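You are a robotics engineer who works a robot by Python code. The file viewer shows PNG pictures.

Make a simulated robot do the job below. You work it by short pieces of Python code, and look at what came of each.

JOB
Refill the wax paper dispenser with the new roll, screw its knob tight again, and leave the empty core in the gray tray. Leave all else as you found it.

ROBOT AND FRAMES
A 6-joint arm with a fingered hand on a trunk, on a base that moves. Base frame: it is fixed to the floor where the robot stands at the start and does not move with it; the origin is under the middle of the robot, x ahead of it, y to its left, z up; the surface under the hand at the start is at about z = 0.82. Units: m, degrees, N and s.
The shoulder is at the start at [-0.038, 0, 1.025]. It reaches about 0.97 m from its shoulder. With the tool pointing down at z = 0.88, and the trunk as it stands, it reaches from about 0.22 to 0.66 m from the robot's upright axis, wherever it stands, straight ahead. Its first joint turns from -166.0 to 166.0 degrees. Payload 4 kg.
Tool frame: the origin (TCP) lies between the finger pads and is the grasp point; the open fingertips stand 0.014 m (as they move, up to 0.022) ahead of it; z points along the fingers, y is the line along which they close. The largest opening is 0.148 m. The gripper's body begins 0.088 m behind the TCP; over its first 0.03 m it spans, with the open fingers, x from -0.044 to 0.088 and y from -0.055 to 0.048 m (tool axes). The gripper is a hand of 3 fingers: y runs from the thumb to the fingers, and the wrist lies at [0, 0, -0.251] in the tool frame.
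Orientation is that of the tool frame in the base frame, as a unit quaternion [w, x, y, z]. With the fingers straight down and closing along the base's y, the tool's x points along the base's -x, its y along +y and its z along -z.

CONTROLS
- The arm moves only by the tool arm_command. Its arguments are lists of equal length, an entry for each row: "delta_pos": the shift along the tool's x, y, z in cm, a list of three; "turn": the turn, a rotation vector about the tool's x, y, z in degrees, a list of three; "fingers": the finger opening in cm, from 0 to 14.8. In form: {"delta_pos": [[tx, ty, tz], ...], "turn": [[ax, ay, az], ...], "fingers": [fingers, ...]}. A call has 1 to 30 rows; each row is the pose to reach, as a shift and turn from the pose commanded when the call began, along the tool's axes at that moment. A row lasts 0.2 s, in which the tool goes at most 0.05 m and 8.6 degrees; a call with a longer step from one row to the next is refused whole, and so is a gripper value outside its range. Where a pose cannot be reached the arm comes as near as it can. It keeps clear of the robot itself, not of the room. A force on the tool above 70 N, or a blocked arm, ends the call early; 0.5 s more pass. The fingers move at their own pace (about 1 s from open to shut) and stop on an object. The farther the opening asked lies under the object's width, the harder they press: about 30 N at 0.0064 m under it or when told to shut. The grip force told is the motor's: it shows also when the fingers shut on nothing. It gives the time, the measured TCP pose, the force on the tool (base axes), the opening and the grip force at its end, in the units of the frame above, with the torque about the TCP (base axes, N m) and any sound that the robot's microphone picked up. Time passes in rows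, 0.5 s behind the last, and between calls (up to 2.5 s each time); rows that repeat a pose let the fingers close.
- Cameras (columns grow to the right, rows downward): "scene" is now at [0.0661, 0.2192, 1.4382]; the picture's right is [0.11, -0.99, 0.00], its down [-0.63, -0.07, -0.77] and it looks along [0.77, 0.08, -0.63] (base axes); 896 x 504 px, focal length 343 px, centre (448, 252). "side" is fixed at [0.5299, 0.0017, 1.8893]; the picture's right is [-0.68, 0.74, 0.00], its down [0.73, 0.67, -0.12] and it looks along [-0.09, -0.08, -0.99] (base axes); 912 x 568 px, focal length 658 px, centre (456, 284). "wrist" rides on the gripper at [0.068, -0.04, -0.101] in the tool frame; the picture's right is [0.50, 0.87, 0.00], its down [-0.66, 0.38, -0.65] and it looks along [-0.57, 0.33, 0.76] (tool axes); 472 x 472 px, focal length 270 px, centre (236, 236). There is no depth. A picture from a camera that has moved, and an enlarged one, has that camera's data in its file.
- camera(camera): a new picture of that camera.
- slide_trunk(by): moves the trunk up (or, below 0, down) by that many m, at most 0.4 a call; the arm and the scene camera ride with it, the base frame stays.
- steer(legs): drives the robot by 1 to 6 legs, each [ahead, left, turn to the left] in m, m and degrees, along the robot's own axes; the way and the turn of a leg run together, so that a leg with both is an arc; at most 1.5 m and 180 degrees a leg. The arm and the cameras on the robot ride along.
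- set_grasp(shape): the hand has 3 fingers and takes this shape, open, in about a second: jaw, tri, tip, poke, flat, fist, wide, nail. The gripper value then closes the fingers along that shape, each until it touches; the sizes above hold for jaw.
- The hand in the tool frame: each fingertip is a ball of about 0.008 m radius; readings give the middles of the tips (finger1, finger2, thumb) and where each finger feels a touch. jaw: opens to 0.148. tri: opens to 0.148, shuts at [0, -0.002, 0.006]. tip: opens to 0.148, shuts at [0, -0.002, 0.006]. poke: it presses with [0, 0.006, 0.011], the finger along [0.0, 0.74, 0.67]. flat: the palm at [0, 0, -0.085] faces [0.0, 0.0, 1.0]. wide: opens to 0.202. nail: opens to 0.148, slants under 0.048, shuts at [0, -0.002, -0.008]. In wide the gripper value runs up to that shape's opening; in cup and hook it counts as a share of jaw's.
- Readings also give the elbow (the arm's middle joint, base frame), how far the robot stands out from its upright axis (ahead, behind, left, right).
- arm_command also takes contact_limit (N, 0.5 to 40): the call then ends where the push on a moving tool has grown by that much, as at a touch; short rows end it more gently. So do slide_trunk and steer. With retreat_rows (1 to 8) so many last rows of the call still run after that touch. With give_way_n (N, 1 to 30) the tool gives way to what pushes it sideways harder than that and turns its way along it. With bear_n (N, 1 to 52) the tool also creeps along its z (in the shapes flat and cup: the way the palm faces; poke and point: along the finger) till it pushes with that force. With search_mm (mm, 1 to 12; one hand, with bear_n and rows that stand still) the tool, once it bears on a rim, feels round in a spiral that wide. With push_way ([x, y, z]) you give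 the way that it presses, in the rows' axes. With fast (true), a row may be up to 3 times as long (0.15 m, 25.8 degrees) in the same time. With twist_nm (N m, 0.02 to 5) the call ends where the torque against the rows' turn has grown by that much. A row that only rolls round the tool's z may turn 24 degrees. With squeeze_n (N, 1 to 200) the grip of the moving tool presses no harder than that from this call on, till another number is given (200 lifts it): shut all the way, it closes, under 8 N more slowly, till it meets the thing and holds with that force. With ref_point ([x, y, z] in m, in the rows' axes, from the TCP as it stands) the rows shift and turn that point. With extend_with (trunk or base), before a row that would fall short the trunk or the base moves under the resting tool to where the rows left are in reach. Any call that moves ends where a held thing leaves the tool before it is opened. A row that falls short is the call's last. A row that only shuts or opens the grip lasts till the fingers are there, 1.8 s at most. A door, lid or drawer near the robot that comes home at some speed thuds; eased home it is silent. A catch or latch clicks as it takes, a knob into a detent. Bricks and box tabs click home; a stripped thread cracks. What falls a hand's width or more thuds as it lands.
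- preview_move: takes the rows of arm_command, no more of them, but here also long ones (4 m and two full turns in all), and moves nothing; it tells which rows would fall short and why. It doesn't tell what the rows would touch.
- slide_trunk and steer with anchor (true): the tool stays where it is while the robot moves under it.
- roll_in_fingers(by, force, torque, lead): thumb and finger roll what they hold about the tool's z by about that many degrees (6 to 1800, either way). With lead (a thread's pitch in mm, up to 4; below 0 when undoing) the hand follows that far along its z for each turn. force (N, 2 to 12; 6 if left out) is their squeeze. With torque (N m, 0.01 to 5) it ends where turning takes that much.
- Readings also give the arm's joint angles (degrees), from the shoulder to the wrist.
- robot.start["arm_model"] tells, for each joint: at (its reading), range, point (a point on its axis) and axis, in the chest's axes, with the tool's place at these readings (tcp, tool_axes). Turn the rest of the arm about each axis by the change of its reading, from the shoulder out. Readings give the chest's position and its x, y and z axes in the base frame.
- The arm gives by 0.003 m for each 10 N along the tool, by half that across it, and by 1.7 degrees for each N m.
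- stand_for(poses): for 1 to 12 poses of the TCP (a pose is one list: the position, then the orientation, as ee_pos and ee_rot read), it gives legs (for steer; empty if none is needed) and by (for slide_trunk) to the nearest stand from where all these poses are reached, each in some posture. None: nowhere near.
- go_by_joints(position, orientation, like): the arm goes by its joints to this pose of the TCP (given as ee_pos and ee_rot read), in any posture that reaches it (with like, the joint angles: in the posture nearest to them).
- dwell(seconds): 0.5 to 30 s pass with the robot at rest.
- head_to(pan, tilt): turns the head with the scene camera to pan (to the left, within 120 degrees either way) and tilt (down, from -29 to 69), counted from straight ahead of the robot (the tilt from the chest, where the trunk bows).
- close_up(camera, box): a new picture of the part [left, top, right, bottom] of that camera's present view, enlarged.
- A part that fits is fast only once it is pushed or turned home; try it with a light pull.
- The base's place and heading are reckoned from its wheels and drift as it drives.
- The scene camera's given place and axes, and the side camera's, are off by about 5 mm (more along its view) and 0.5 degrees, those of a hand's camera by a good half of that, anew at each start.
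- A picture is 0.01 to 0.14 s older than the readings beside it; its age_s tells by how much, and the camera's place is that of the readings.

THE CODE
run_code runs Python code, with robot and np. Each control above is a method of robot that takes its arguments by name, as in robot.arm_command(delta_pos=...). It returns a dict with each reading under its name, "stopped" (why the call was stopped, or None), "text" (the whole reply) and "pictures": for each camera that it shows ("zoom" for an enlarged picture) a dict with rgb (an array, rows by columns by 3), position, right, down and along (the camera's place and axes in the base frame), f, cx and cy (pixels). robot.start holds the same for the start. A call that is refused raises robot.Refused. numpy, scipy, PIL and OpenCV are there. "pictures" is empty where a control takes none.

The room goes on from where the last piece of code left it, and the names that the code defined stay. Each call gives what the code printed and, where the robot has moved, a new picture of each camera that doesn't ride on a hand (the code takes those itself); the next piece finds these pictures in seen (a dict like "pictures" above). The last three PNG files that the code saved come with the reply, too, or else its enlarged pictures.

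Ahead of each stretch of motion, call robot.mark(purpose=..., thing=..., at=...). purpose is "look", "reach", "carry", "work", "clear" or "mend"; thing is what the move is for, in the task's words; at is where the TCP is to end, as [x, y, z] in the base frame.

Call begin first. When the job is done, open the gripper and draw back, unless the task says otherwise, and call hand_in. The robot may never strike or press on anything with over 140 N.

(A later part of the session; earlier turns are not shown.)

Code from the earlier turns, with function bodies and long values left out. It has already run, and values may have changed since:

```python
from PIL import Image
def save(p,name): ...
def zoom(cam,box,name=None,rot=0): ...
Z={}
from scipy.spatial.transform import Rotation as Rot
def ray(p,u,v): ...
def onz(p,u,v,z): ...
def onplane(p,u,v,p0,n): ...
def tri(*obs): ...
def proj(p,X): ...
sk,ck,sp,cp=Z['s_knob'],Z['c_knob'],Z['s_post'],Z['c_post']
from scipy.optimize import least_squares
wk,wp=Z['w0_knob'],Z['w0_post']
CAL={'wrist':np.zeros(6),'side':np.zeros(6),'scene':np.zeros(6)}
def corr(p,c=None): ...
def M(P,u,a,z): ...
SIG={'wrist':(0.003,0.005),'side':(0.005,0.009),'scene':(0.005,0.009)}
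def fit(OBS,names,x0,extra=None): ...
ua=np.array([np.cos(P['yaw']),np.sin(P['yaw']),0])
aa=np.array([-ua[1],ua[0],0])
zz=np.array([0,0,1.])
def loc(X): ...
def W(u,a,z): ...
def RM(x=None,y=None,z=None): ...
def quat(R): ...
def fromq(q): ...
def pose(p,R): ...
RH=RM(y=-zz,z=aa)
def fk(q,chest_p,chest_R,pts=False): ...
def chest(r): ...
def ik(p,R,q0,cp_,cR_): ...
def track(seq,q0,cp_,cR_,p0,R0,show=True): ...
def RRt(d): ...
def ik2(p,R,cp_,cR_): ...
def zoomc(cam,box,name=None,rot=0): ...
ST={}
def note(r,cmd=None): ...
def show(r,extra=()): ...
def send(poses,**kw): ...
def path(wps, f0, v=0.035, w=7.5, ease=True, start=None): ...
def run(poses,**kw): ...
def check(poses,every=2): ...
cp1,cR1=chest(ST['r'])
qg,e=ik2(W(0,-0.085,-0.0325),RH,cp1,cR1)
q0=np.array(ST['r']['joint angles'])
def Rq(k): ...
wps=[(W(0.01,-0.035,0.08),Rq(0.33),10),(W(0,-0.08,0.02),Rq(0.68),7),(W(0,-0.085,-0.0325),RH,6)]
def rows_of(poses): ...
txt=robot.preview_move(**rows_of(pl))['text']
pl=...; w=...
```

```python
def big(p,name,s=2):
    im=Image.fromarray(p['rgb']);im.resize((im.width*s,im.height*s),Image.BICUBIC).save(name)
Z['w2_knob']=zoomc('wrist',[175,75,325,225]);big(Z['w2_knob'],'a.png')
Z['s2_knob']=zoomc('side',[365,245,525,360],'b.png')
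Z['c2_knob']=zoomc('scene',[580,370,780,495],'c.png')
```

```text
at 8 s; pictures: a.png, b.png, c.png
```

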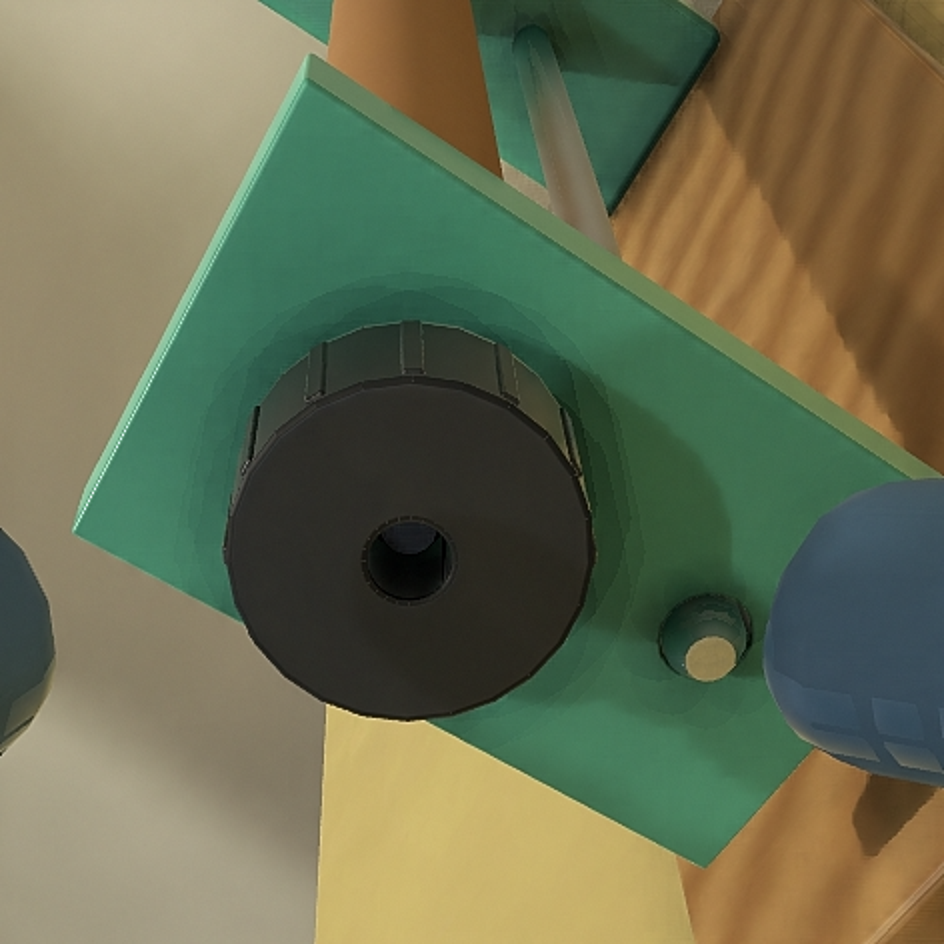

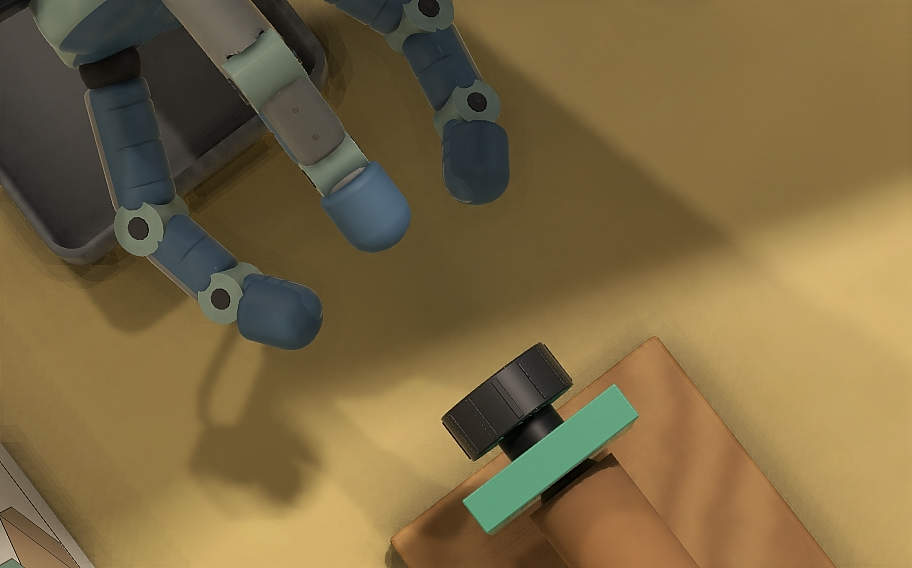

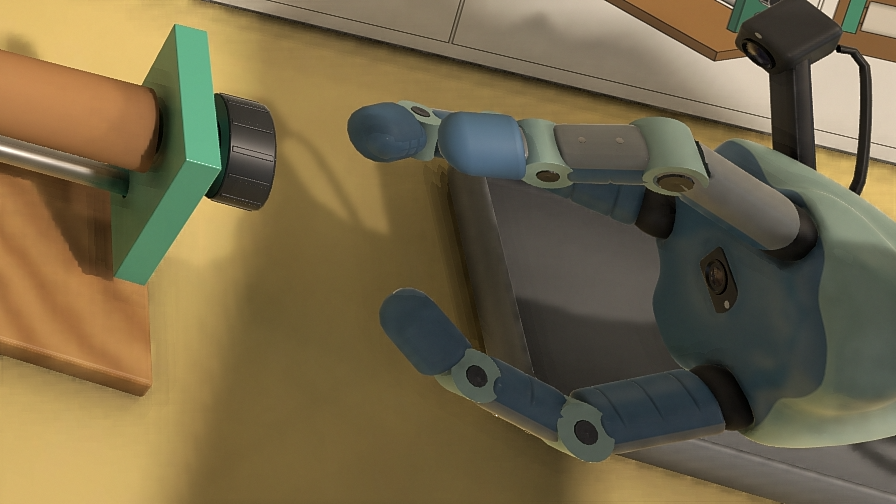

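```python
r2=ST['r'];Rt=fromq(r2['ee_rot']);tips2=[np.array(r2['ee_pos'])+Rt.apply(t) for t in r2['fingertips']]
w1,w2,s2,c1,c2,c1p=Z['w1_knob'],Z['w2_knob'],Z['s2_knob'],Z['c1_knob'],Z['c2_knob'],Z['c1_post']
for k in ['w0_knob','w0_post','c_knob','c_post']: Z[k]['old']=True
names=['x','y','z','yaw','pw','pt','ph','bu','ba0','ba1','bz','kz','ka','ku','rz','ra','dx','dy','dyaw','proll','bu0']
x0=np.array([0.496,-0.022,0.954,-0.18,0.055,0.0115,0.093,0.054,-0.008,0.348,-0.12,-0.0325,-0.024,0,-0.07,-0.006,0,0,0,0,0])
def Mp(P,u,a,z):  # plate may be turned a little about the spindle
    c,s=np.cos(P['proll']),np.sin(P['proll']);dz=z-P['kz']
    return M(P,c*u+s*dz,a,P['kz']-s*u+c*dz)
def Mb(P,u,a,z): return M(P,u+P['bu0'],a,z)
OBS=[
 (lambda P:Mp(P,-P['pw']/2,P['pt'],0),[(sk,524.5,222.5),(ck,462,186),(wk,229,326),(w1,356,189),(s2,638.5,416),(c1,449,204),(c2,186,161)]),
 (lambda P:Mp(P,-P['pw']/2,0,0),[(sk,498,185.5),(ck,499,192),(wk,189,303),(w1,304,132),(s2,615,384),(c1,488,213),(c2,221,169),(w2,36,265.5)]),
 (lambda P:Mp(P,P['pw']/2,P['pt'],0),[(sk,352,361),(ck,453,64.5),(wk,128,451),(w1,149,459.5),(s2,489,535),(c1,436,49),(c2,175,23.5),(w2,154.5,26)]),
 (lambda P:Mp(P,P['pw']/2,0,0),[(sk,321,320),(ck,487,70),(wk,91,431),(w1,98,417),(s2,462.5,501),(c1,472,57),(c2,207,31),(w2,153,39.5)]),
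 (lambda P:Mp(P,-P['pw']/2,0,-P['ph']),[(wk,255,143.5),(w1,284,90),(c1,400,347),(c2,143,286),(w2,353.5,434.5)]),
 (lambda P:Mp(P,-P['pw']/2,P['pt'],-P['ph']),[(wk,286,167),(ck,389,351),(c1,367,338),(c2,114,278)]),
 (lambda P:Mb(P,-P['bu'],P['ba0'],P['bz']),[(sk,543,129,2),(ck,424,468,2),(wk,294,29,2),(s2,656,335,2),(c1,410,460,2),(c2,151,386,2)]),
 (lambda P:Mb(P,P['bu'],P['ba0'],P['bz']),[(sk,238,366,2),(s2,390,541,2),(w1,56,350,2)]),
 (lambda P:Mb(P,-P['bu'],P['ba1'],P['bz']),[(sp,617,181,2),(cp,216,413,2),(wp,349,113,2),(c1p,254,415,2)]),
 (lambda P:Mb(P,P['bu'],P['ba1'],P['bz']),[(sp,275,461,2),(Z['w2'],298.5,61.5,1)]),
 (lambda P:M(P,P['ku'],P['ka'],P['kz']),[(w2,204.5,280),(s2,491,380,1.5),(w1,101,147,2)]),
 (lambda P:M(P,P['ku'],P['ra'],P['rz']),[(w2,355,329.5),(wk,178,234,2)]),
 (lambda P:tips2[2],[(s2,380,223,4),(c2,467,143,4),(Z['w2'],162.5,172.5,4)]),
 (lambda P:tips2[0],[(s2,296,319,4),(c2,374,131,4),(Z['w2'],317.5,173,4)]),
 (lambda P:tips2[1],[(s2,476,178,4),(c2,404,313,4),(Z['w2'],238.5,267,2)]),
]
def fit(OBS,names,x0,prior):
    n=len(names);sig=np.array([prior.get(k,1.0) for k in names]);cams=['wrist','side','scene']
    def res(x):
        P=dict(zip(names,x[:n]));C={k:x[n+6*i:n+6*i+6] for i,k in enumerate(cams)}
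        r=[];cache={}
        for f,obs in OBS:
            X=f(P)
            for o in obs:
                p,u,v=o[:3];Y=X
                if p.get('old'): Y=Rot.from_rotvec([0,0,P['dyaw']]).apply(X)+[P['dx'],P['dy'],0]
                if id(p) not in cache: cache[id(p)]=corr(p,C[p['cam']])
                r+=list((proj(cache[id(p)],Y)-[u,v])/(o[3] if len(o)>3 else 1.2))
        for k in C: r+=list(C[k][:3]/SIG[k][0])+list(C[k][3:]/SIG[k][1])
        r+=list((x[:n]-x0)/sig)
        return np.array(r)
    s=least_squares(res,np.r_[x0,np.zeros(18)],x_scale=0.001,loss='soft_l1')
    cov=np.linalg.inv(s.jac.T@s.jac);sd=np.sqrt(np.diag(cov))
    return dict(zip(names,s.x[:n])),{k:s.x[n+6*i:n+6*i+6] for i,k in enumerate(cams)},sd,s
prior=dict(dx=0.004,dy=0.004,dyaw=0.006,proll=0.02,ku=0.001,bu0=0.001)
P,C,sd,s=fit(OBS,names,x0,prior)
for i,k in enumerate(names): print(k,round(P[k],4),round(sd[i],4))
print(C,s.cost);print(np.round(s.fun[:-39],1))
```

```text
x 0.4969 0.0002
y -0.0228 0.0007
z 0.9495 0.0007
yaw -0.1824 0.0034
pw 0.0556 0.0003
pt 0.0115 0.0001
ph 0.0931 0.0006
bu 0.0547 0.0003
ba0 -0.0078 0.0004
ba1 0.3505 0.0018
bz -0.1184 0.0012
kz -0.0289 0.0004
ka -0.0242 0.0004
ku -0.0007 0.0003
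rz -0.0704 0.0006
ra -0.0065 0.0006
dx 0.0009 0.0008
dy -0.002 0.0014
dyaw 0.0018 0.0027
proll 0.0187 0.0029
bu0 -0.0005 0.0005
{'wrist': array([-0.003 ,  0.0018,  0.0006,  0.0019,  0.0006,  0.0043]), 'side': array([-0.0065, -0.0013, -0.0048, -0.0015,  0.0029,  0.0102]), 'scene': array([-0.0037,  0.0031,  0.0007,  0.0025,  0.0003, -0.0036])} 51.64837805208148
[ 0.3  0.  -0.4 -1.9  0.5  0.3  0.4  0.2  0.7 -0.2 -0.3 -0.9  0.4 -1.4 -1.   0.6 -0.4 -0.1  0.3 -1.5  0.8  0.  -0.   0.2  0.1  0.4  0.2 -0.4 -0.3
  2.  -1.7 -2.7 -0.3 -0.2  0.2 -0.  -1.3 -0.3 -1.4 -1.4 -0.5  0.6 -0.1  0.8  0.  -0.7  0.9  1.   0.2  1.1 -0.5 -0.3  0.1 -0.1  0.4  0.5 -0.2  1.4
 -0.1  1.1 -0.3 -1.1  0.3 -0.1  0.1  0.3  1.2  0.1  1.7  0.2  0.2  0.8 -0.2 -1.3 -0.8 -0.8 -0.4 -0.8  0.2 -0.5  0.1  0.4  1.7 -0.8 -1.5  3.6 -0.3
  0.1 -1.2  1.5 -0.2  1.1 -0.1 -0.3 -0.1 -0.5  0.1  1.1  0.7  0.3  0.9 -1.1  0.5 -1.6 -0.1  0.5 -0.  -0.1  0.9  1.4 -0.2  0.8  0.7  0.2 -1.5  1.5
  0.  -0.6  0.  -4.1 -0.1  0.6 -2.   1.2  0.9  1.4  0.9 -2.9  1.7  2.9 -0.6  1.8 -1.4  0.   2.3 -0.   0.6  0.1]
at 8 s; pictures: none, as the robot has not moved
```

```python
CAL.update(C);P1=dict(P)
ua=np.array([np.cos(P['yaw']),np.sin(P['yaw']),0]);aa=np.array([-ua[1],ua[0],0])
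O=M(P,P['ku'],0,P['kz']);print(O)
RH=RM(y=-zz,z=aa);RD=RM(x=ua,z=-zz)
sag=ST['p']-np.array(ST['r']['ee_pos']);print('sag',sag,np.degrees((fromq(ST['r']['ee_rot'])*ST['R'].inv()).as_rotvec()))
print(loc(ST['r']['ee_pos']))
pk=W(0,-0.022,0)+sag
robot.mark(purpose='reach',thing='knob',at=[float(v) for v in W(0,-0.022,0)])
pl=path([(pk,RH,5.0)],6.0,v=0.02)
pl+=[(pk,RH,3.0)]*2
r=run(pl,squeeze_n=25);show(r)
def wrist(name=None,box=None,key=None):
    if box is None:
        w=robot.camera(camera='wrist')['pictures']['wrist'];w['cam']='wrist'
    else: w=zoomc('wrist',box)
    if name: big(w,name)
    if key: Z[key]=w
    return w
wrist('a.png',[116,116,356,356],'w3')
Z['s3']=zoomc('side',[400,275,530,365],'b.png')
```

```text
[ 0.4963 -0.0227  0.9206]
sag [ 0.0002 -0.      0.0012] [ 0.0807 -0.0073 -0.0289]
[-0.0003 -0.084   0.0001]
t 10.8 stopped None | loc [-0.0014 -0.0221 -0.0001] F(u,a,z) [-1.3  1.8 -0.9] T [-0.05 -0.01 -0.02] gap 0.0352 grip 16.1
   tips [[0.0219, 0.0121, 0.0054], [-0.0201, 0.0107, 0.0055], [0.0004, -0.024, 0.005]] q [37.9, 40.3, 0.0, 115.4, 65.2, 102.8, 11.1]
    {'mean force': [0.12, 1.84, -0.21], 'touch': [[0.0169, 0.0111, 0.0054], [-0.0163, 0.0105, 0.005], [0.0007, -0.0195, 0.0044]], "joints allow a turn about the tool's z of": [160.0, -180.0]}
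at 11 s; pictures: scene, side, a.png, b.png
```

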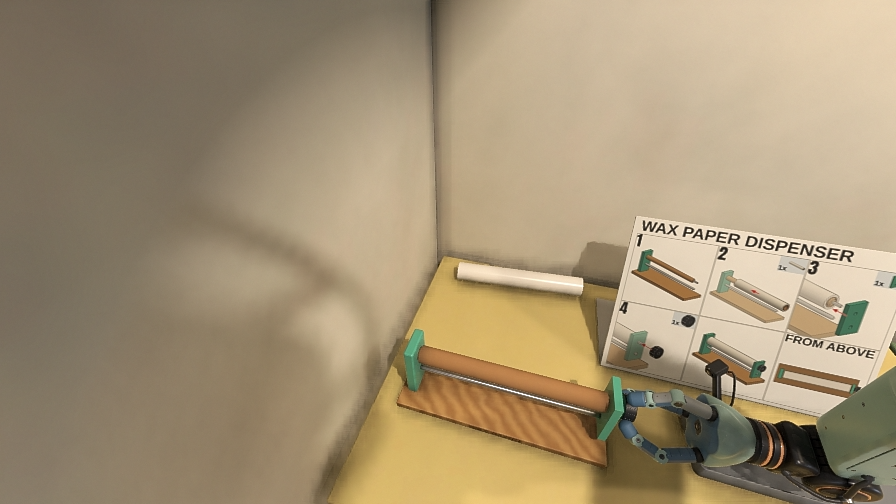

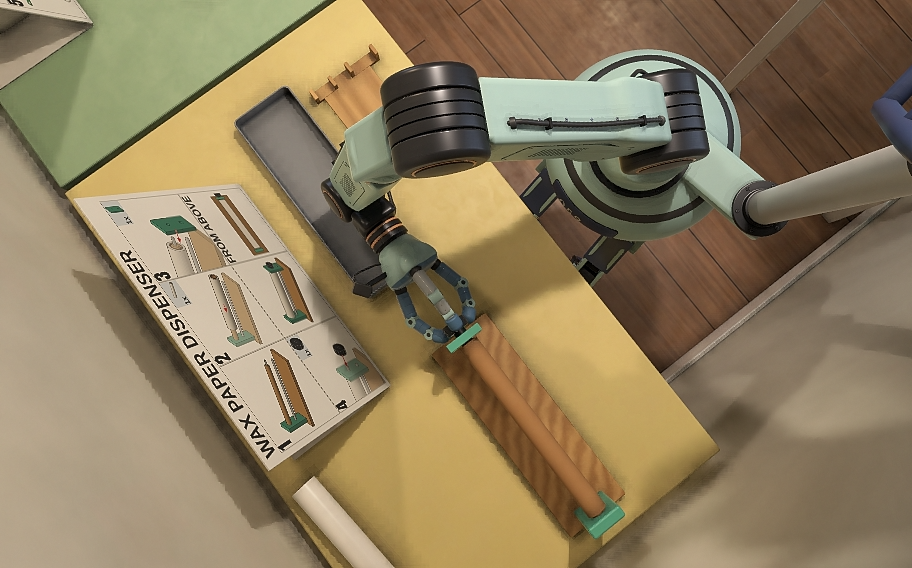

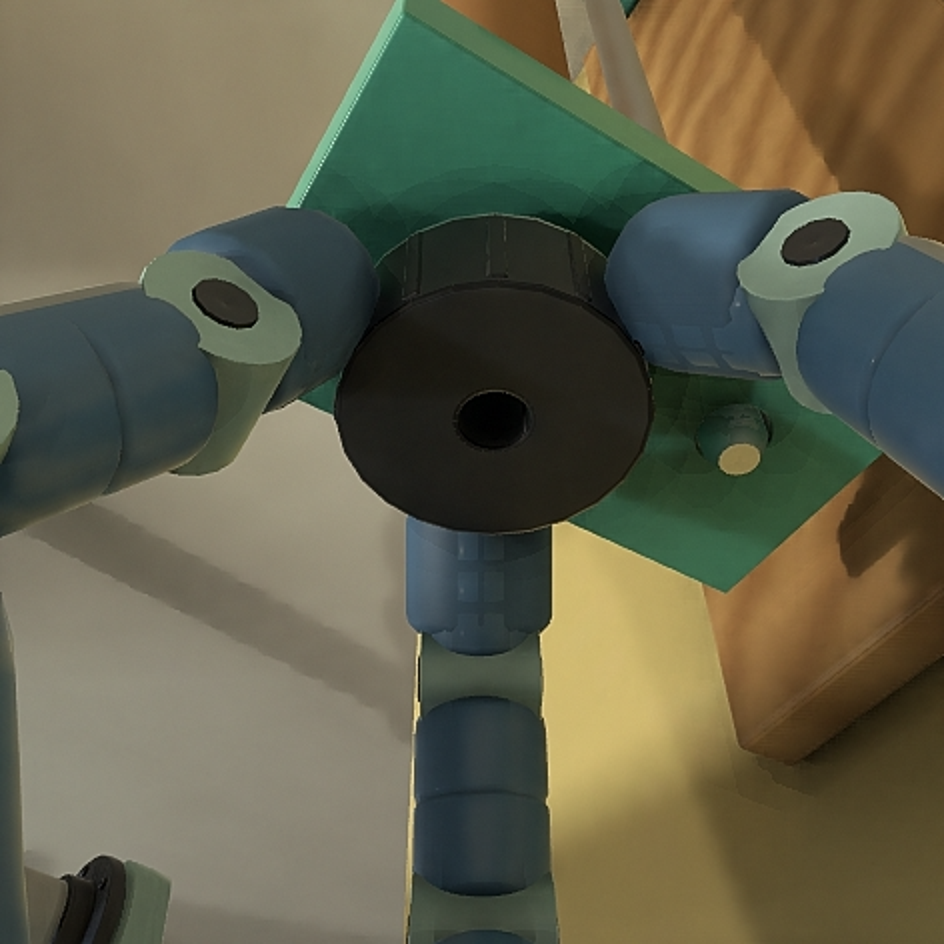

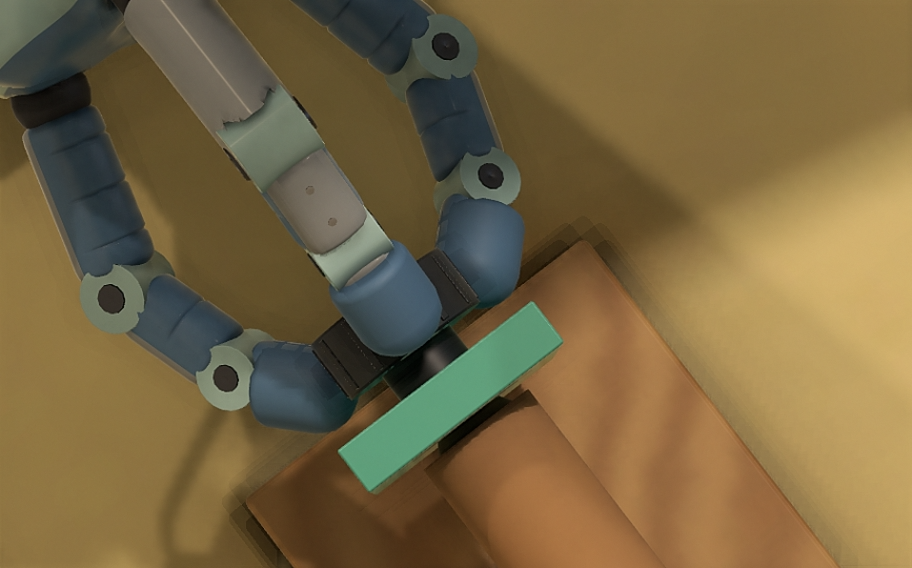

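```python
robot.mark(purpose='work',thing='knob: unscrew',at=[float(v) for v in W(0,-0.022,0)])
pk=pk+ua*0.0006
def roll(R,d): return R*Rot.from_rotvec([0,0,np.radians(d)])
def ang(r): return np.degrees((RH.inv()*fromq(r['ee_rot'])).as_rotvec())
for a_ in ([-2.5,-5],[-8.5,-12],[-18,-24,-30]):
    r=send([(pk,roll(RH,d),2.8) for d in a_],twist_nm=1.2);show(r);print('   ang',ang(r))
    if r['stopped']: break
wrist('a.png',[116,116,356,356],'w4')
Z['s4']=zoomc('side',[400,275,530,365],'b.png')
```

```text
t 11.7 stopped None | loc [-0.0011 -0.0206  0.    ] F(u,a,z) [-3.   2.2  0.7] T [-0.04  0.05  0.07] gap 0.0357 grip 24.5
   tips [[0.0201, 0.0121, 0.0058], [-0.0213, 0.0101, 0.0047], [0.0002, -0.0228, 0.0043]] q [37.8, 40.4, 0.0, 115.2, 65.2, 102.9, 6.2]
    {'touch': [[0.016, 0.0109, 0.0047], [-0.0164, 0.0092, 0.0058], [0.0013, -0.0188, 0.0039]], "joints allow a turn about the tool's z of": [160.0, -170.0]}
   ang [ 0.0541 -0.2155 -5.0422]
t 12.5 stopped None | loc [-0.0016 -0.0206  0.0001] F(u,a,z) [-3.   2.1 -0.2] T [-0.05  0.04  0.05] gap 0.0354 grip 24.2
   tips [[0.0202, 0.0116, 0.0048], [-0.0213, 0.0101, 0.0047], [0.0002, -0.0228, 0.0043]] q [37.9, 40.3, 0.0, 115.6, 65.4, 102.7, -0.5]
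    {'touch': [[0.0157, 0.0114, 0.0051], [-0.017, 0.0088, 0.0057], [0.0012, -0.0178, 0.0045]], "joints allow a turn about the tool's z of": [170.0, -170.0]}
   ang [  0.0136   0.1519 -11.7343]
t 13.5 stopped None | loc [-0.0011 -0.0201 -0.0007] F(u,a,z) [-4.8  1.2 -0.6] T [-0.07  0.04  0.  ] gap 0.0354 grip 25.0
   tips [[0.0202, 0.0116, 0.0048], [-0.0207, 0.011, 0.0055], [0.0002, -0.0228, 0.0043]] q [37.9, 40.3, 0.0, 115.4, 65.2, 102.7, -18.4]
    {'touch': [[0.0168, 0.011, 0.0056], [-0.0166, 0.0091, 0.0052], [0.0011, -0.0178, 0.0042]], "joints allow a turn about the tool's z of": [190.0, -150.0]}
   ang [  0.0011  -0.1194 -29.7135]
at 13 s; pictures: scene, side, a.png, b.png
```

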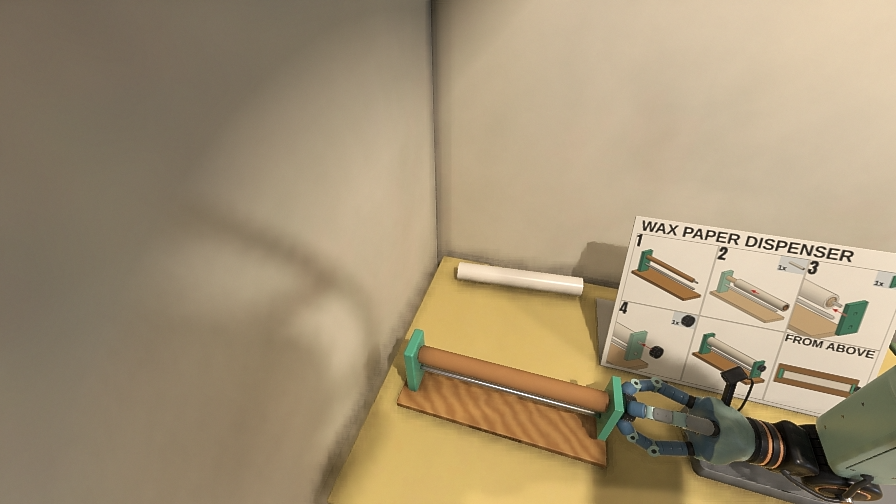

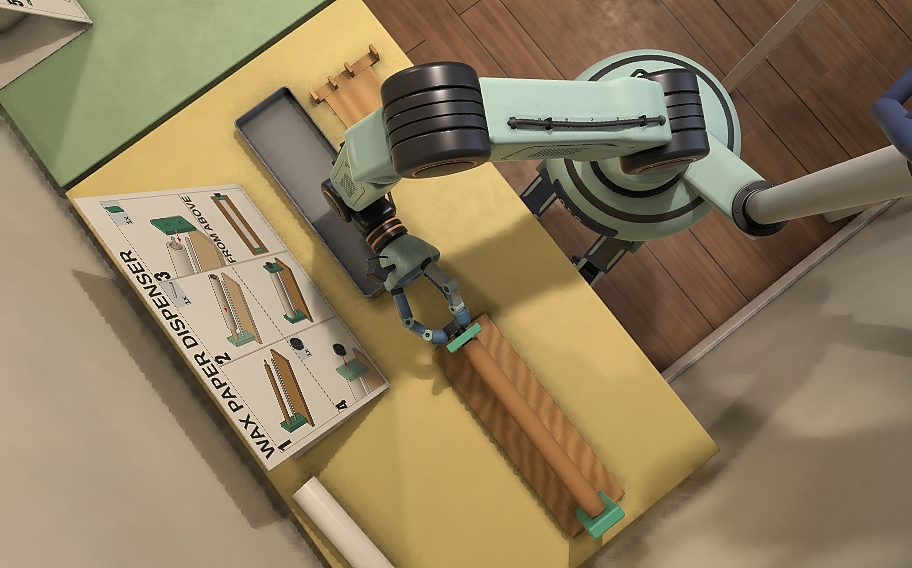

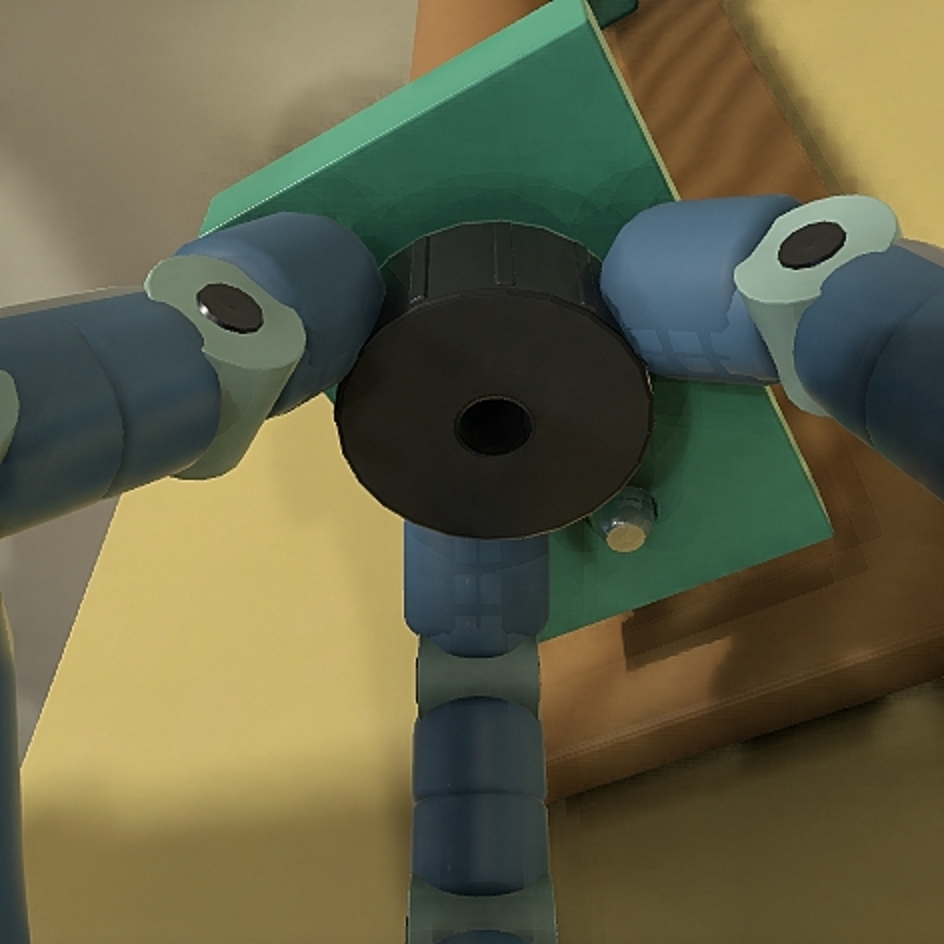

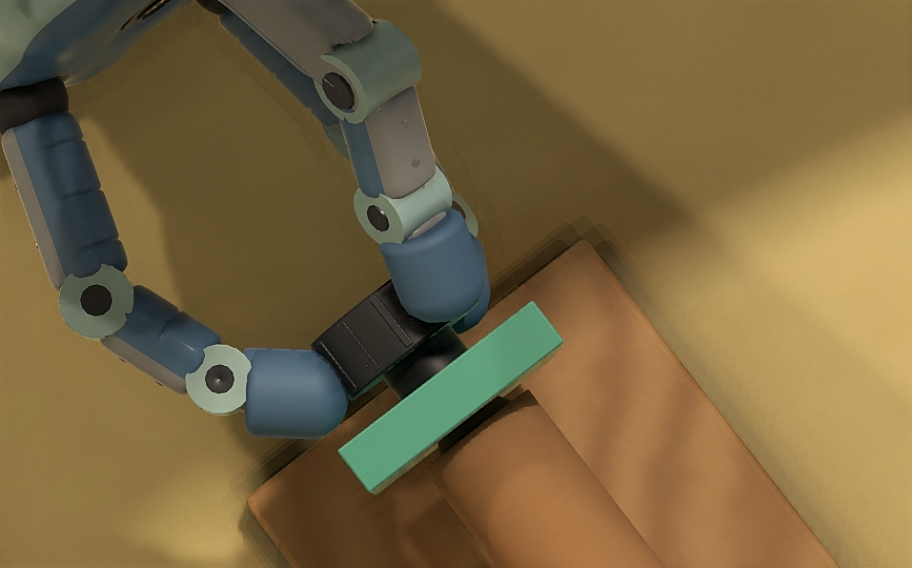

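```python
r=note(robot.roll_in_fingers(by=-100,force=8,lead=-2));print(r['text']);print(loc(r['ee_pos']),ang(r))
wrist('a.png',[116,116,356,356],'w5')
Z['s5']=zoomc('side',[400,275,530,365],'b.png')
```

```text
t: 21.0
ee_pos: [0.4922, -0.0446, 0.9207]
ee_rot: [-0.239, 0.359, 0.61, 0.665]
ft_force: [-0.8, 0.0, -0.5]
mean force: [0.33, 0.07, -0.9]
wrist_torque: [0.02, -0.02, -0.03]
finger_gap: 0.0484
grasp_force: 0.1
shape: tip
fingertips: [[0.0262, 0.0139, 0.006], [-0.0273, 0.0157, 0.0058], [0.0001, -0.0308, 0.0057]]
joint angles: [38.0, 40.1, 0.0, 115.6, 65.4, 102.7, -118.5]
elbow: [0.3655, -0.1834, 1.2399]
trunk travel left (down, up): [-0.175, 0.142]
robot x, y, heading: [0.1411, -0.0144, 0.3]
stands out: [0.408, 0.313, 0.329, 0.326]
chest position: [0.076, -0.015, 1.0311]
chest axes: [[0.9823, 0.0012, -0.1875], [-0.0012, 1.0, 0.0], [0.1875, 0.0002, 0.9823]]
head pan, tilt: [6.0, 39.3]
fingers rolled: -100.0
strokes: 2
[-0.     -0.0223  0.0001] [  -0.3432    0.0316 -129.7533]
at 21 s; pictures: scene, side, a.png, b.png
```

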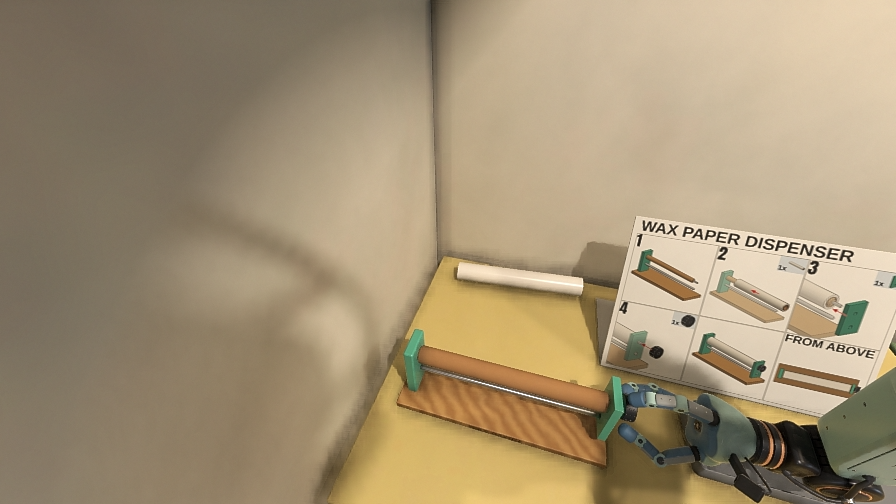

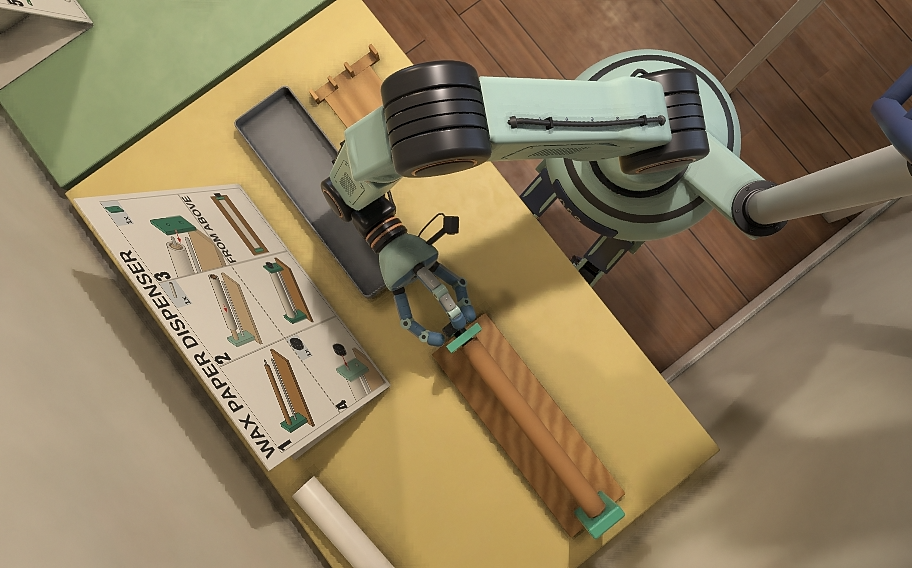

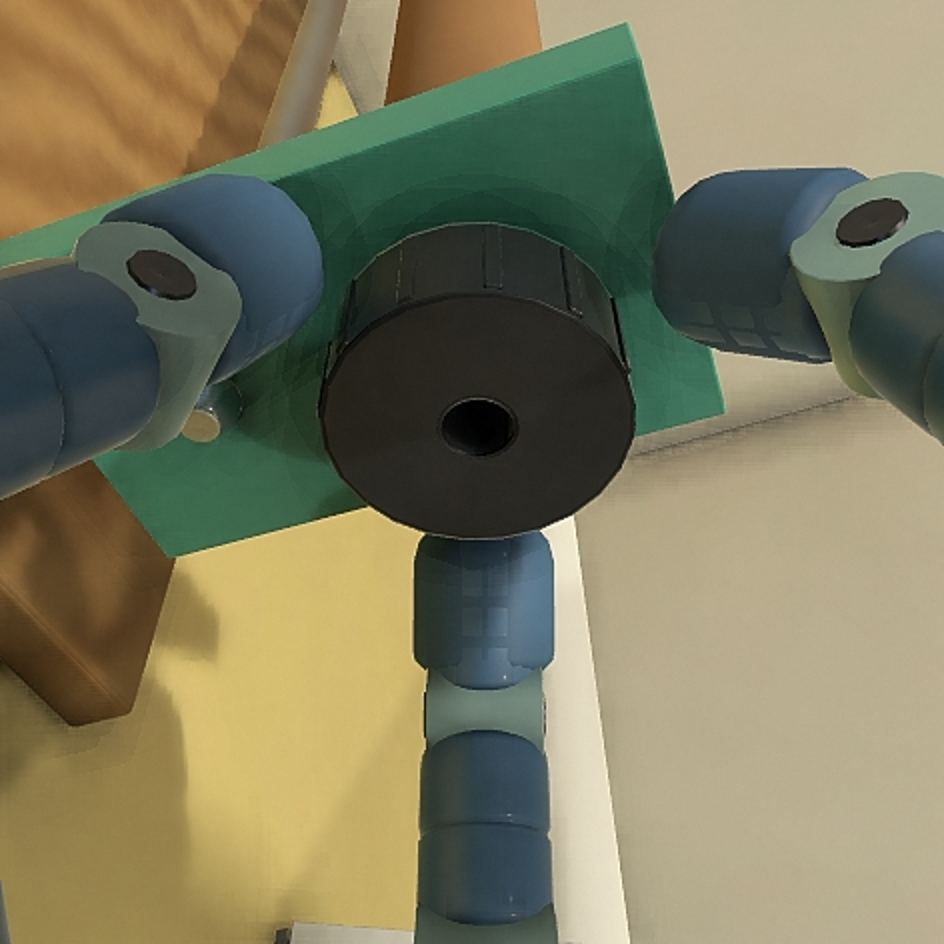

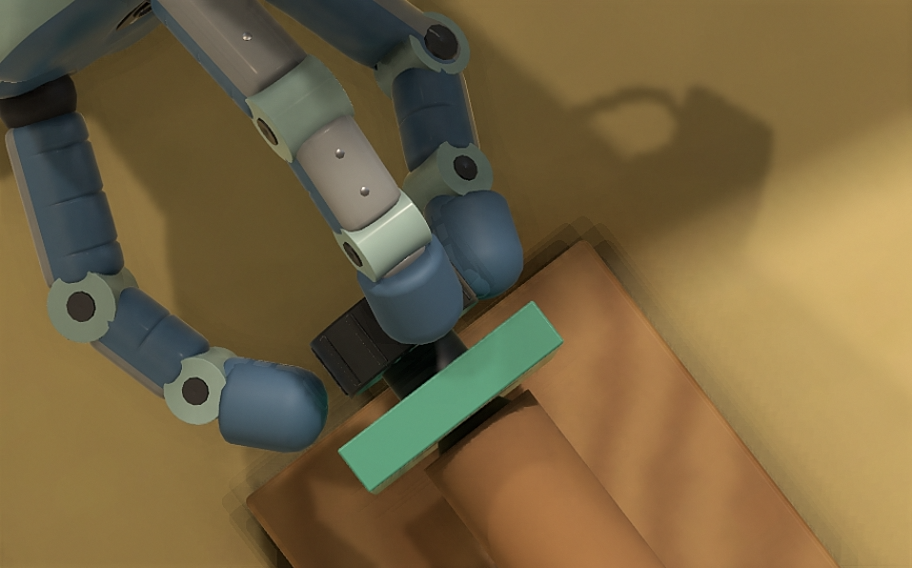

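```python
KN=dict(out=0.0004,turned=-130.0,ang=-129.75)
A_HI,A_LO=45.,-165.
def sweep(a0,a1,step=23.):
    n=int(np.ceil(abs(a1-a0)/step+0.6));wt=np.ones(n);wt[0]=0.75;wt[-1]=0.65
    return list(np.cumsum(wt)/wt.sum())
def kp(out,roll_deg=0): return W(0.0003,-0.0235-out,0)+np.array([0,0,0.001])
def unscrew_stroke(pitch,pull=0.002,opened=False):
    a0=KN['ang'];pl=[];p0=ST['p'].copy();p1=kp(KN['out'])
    if not opened: pl.append((p0,ST['R'],4.7))
    for k in sweep(a0,A_HI): pl.append((p0+(p1-p0)*k,roll(RH,a0+(A_HI-a0)*k),4.7))
    pl.append((p1,roll(RH,A_HI),2.8))
    d=pitch*(A_HI-A_LO)/360
    for k in sweep(A_HI,A_LO): pl.append((kp(KN['out']+d*k+pull*max(0,k-0.5)*2),roll(RH,A_HI+(A_LO-A_HI)*k),2.8))
    pl+=[pl[-1]]*2
    r=send(pl,squeeze_n=12)
    KN['out']+=d;KN['turned']+=A_LO-A_HI;KN['ang']=A_LO
    mf=np.array(r.get('mean force',r['ft_force']))
    print('turned',KN['turned'],'t',r['t'],r['stopped'],'loc',loc(r['ee_pos']),'cmd',loc(ST['p']),'Fmean',np.round([mf@ua,mf@aa,mf[2]],1),'Ta',round(float(np.dot(r['wrist_torque'],aa)),2),'gap',r['finger_gap'],r['grasp_force'],r['fingertips'])
    return r
try:
    r=unscrew_stroke(0.00125,opened=True)
except robot.Refused as e: print('refused',e)
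wrist('a.png',[116,116,356,356],'w6')
Z['s6']=zoomc('side',[400,275,530,365],'b.png')
```

```text
turned -340.0 t 26.7 None loc [ 0.0006 -0.024   0.0003] cmd [ 0.0003 -0.0266  0.001 ] Fmean [1.2 2.8 0.1] Ta 0.01 gap 0.0359 12.2 [[0.0219, 0.0108, 0.0048], [-0.0205, 0.0109, 0.0048], [0.0006, -0.0239, 0.0045]]
at 27 s; pictures: scene, side, a.png, b.png
```

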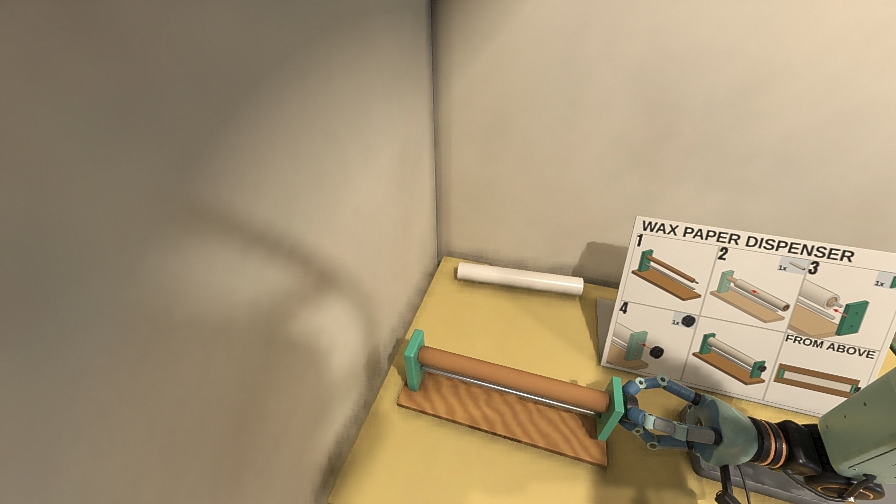

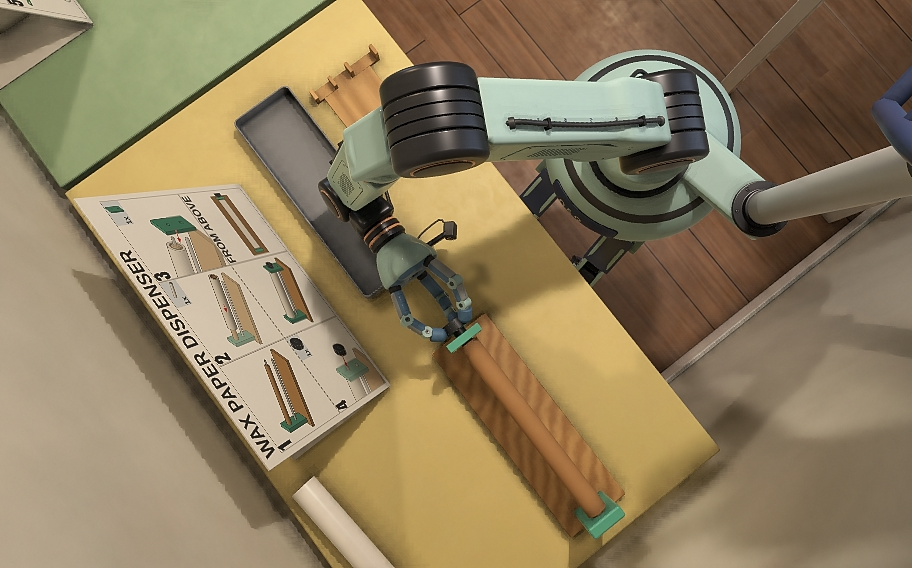

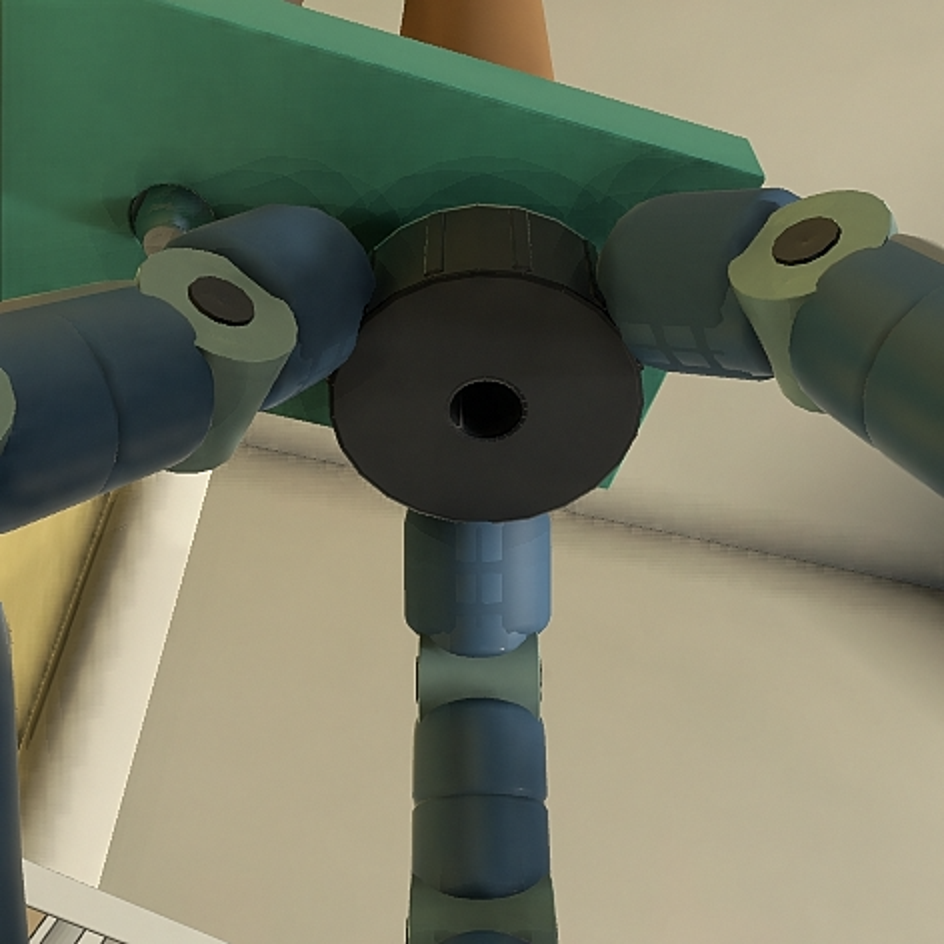

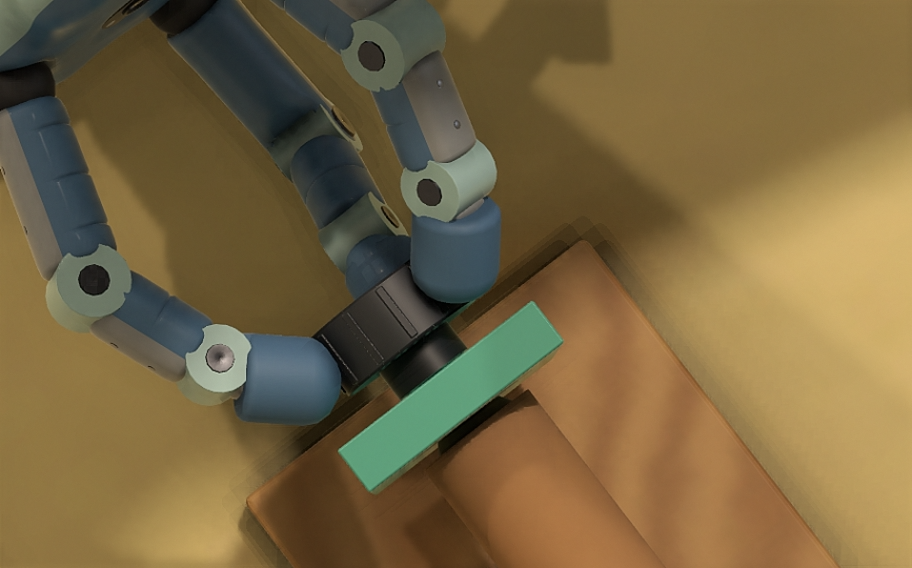

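```python
from scipy.ndimage import map_coordinates
def ortho(p,u0,u1,a0,a1,z,res=0.0001):
    pc=corr(p);us=np.arange(u0,u1,res);as_=np.arange(a0,a1,res)
    U,A=np.meshgrid(us,as_,indexing='ij')
    X=O+U[...,None]*ua+A[...,None]*aa+z*zz
    d=X-pc['position'];dz=d@pc['along']
    px=pc['cx']+pc['f']*(d@pc['right'])/dz;py=pc['cy']+pc['f']*(d@pc['down'])/dz
    return np.stack([map_coordinates(p['rgb'][...,c].astype(float),[py,px],order=1) for c in range(3)],-1)
ims=[ortho(Z[k],-0.03,0.03,-0.035,0.02,0.015) for k in ('s2_knob','s5','s6')]
Image.fromarray(np.clip(np.concatenate(ims,1)*1.6,0,255).astype(np.uint8)).save('a.png')
for im in ims:
    g=im[330:380].mean((0,2));d=np.gradient(g)
    print([round(-0.035+i*0.0001,4) for i in (60+np.argmin(d[60:140]),)],np.round(g[70:130:3]))
```

```text
[np.float64(-0.0246)] [127. 128. 129. 129. 130. 130. 131. 132. 132. 132. 143. 107.  30.  43.  48.  47.  47.  47.  47.  47.]
[np.float64(-0.025)] [65. 65. 65. 65. 64. 65. 65. 65. 65. 68. 34. 17. 27. 28. 27. 27. 26. 26. 26. 26.]
[np.float64(-0.0258)] [63. 63. 62. 62. 62. 62. 62. 59. 37. 41. 46. 46. 46. 46. 46. 46. 46. 47. 47. 46.]
at 27 s; pictures: a.png
```

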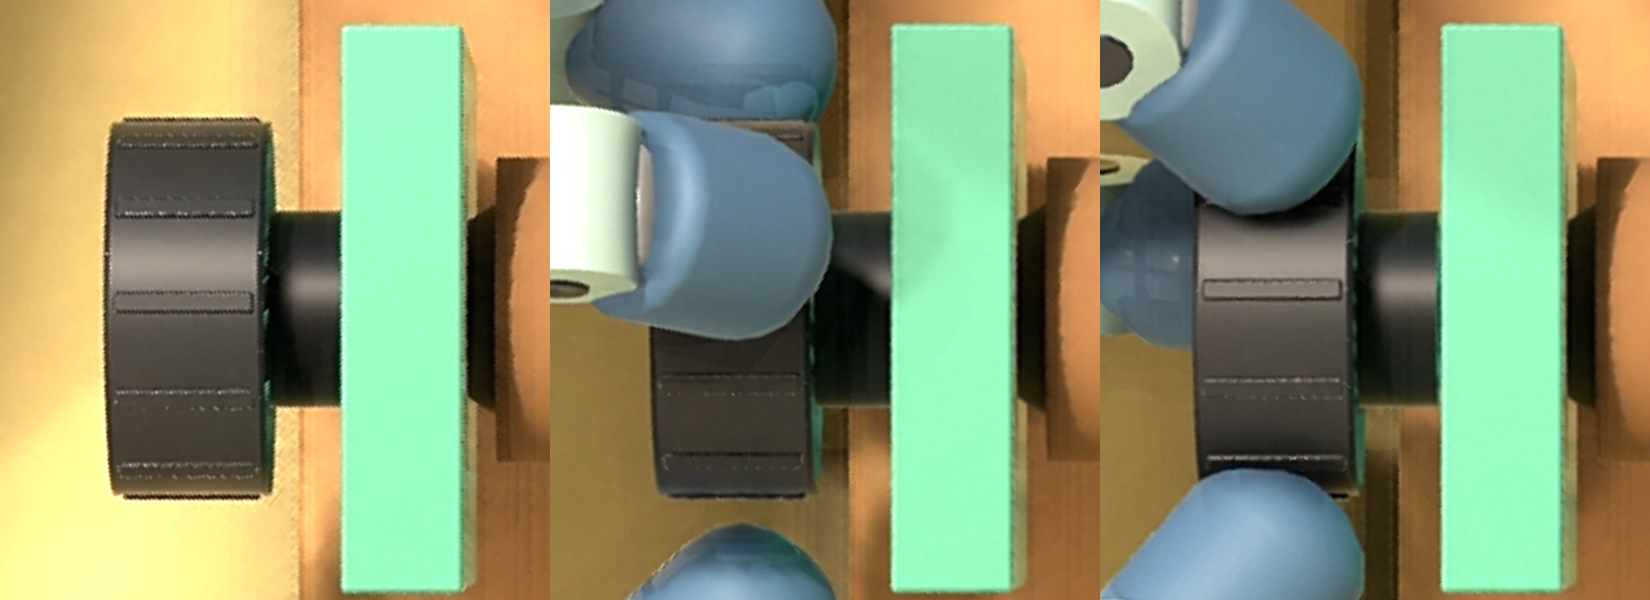

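```python
def knob_out(name=None):
    p=zoomc('side',[400,275,530,365],name);Z['slast']=p
    im=ortho(p,-0.006,0.008,-0.06,-0.015,0.015)
    yel=(im[...,0]-im[...,2]).mean(0);g=im.mean((0,2))
    # knob is neutral grey: find where the neutral band starts (from outside)
    neutral=(np.abs(im[...,0]-im[...,2])<11).mean(0)
    idx=[i for i in range(len(neutral)-60) if neutral[i:i+60].min()>0.55]
    return -(-0.06+idx[0]*0.0001)-0.0246 if idx else None
print(knob_out())
KN['out']=0.0012
for i in range(6):
    r=unscrew_stroke(0.00125,pull=0.0025)
    ko=knob_out('b.png');mf=np.array(r['mean force'])@aa
    print('   seen out',ko,'expected',KN['out'])
    if r['stopped'] or ko is None or abs(ko-KN['out'])>0.0006 or mf<1.5: break
wrist('a.png',[116,116,356,356],'w7')
```

```text
0.017699999999999997
turned -550.0 t 33.4 None loc [-0.0006 -0.0255 -0.0001] cmd [ 0.0003 -0.0279  0.001 ] Fmean [ 2.3  5.6 -0.1] Ta -0.01 gap 0.0346 12.2 [[0.0208, 0.0108, 0.0054], [-0.0205, 0.0109, 0.0048], [0.0006, -0.0239, 0.0045]]
   seen out 0.0019999999999999983 expected 0.0019291666666666667
turned -760.0 t 41.0 None loc [-0.0009 -0.026   0.0002] cmd [ 0.0003 -0.0287  0.001 ] Fmean [ 3.4  5.3 -0.2] Ta 0.05 gap 0.0346 12.0 [[0.0208, 0.0108, 0.0054], [-0.0209, 0.0105, 0.0048], [-0.0004, -0.0244, 0.0058]]
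   seen out 0.0027999999999999935 expected 0.0026583333333333333
turned -970.0 t 48.7 None loc [-0.0009 -0.0269  0.0004] cmd [ 0.0003 -0.0294  0.001 ] Fmean [ 4.2  6.2 -0.2] Ta 0.05 gap 0.0333 11.9 [[0.0208, 0.0108, 0.0054], [-0.0209, 0.0105, 0.0048], [-0.0004, -0.0244, 0.0058]]
   seen out 0.0034999999999999927 expected 0.0033875
turned -1180.0 t 56.3 None loc [-0.0007 -0.0277 -0.0015] cmd [ 0.0003 -0.0301  0.001 ] Fmean [ 4.6  4.4 -2. ] Ta 0.05 gap 0.0337 11.5 [[0.0207, 0.0122, 0.0052], [-0.0209, 0.0105, 0.0048], [-0.0004, -0.0244, 0.0058]]
   seen out 0.0024999999999999988 expected 0.004116666666666667
at 56 s; pictures: scene, side, b.png, a.png
```

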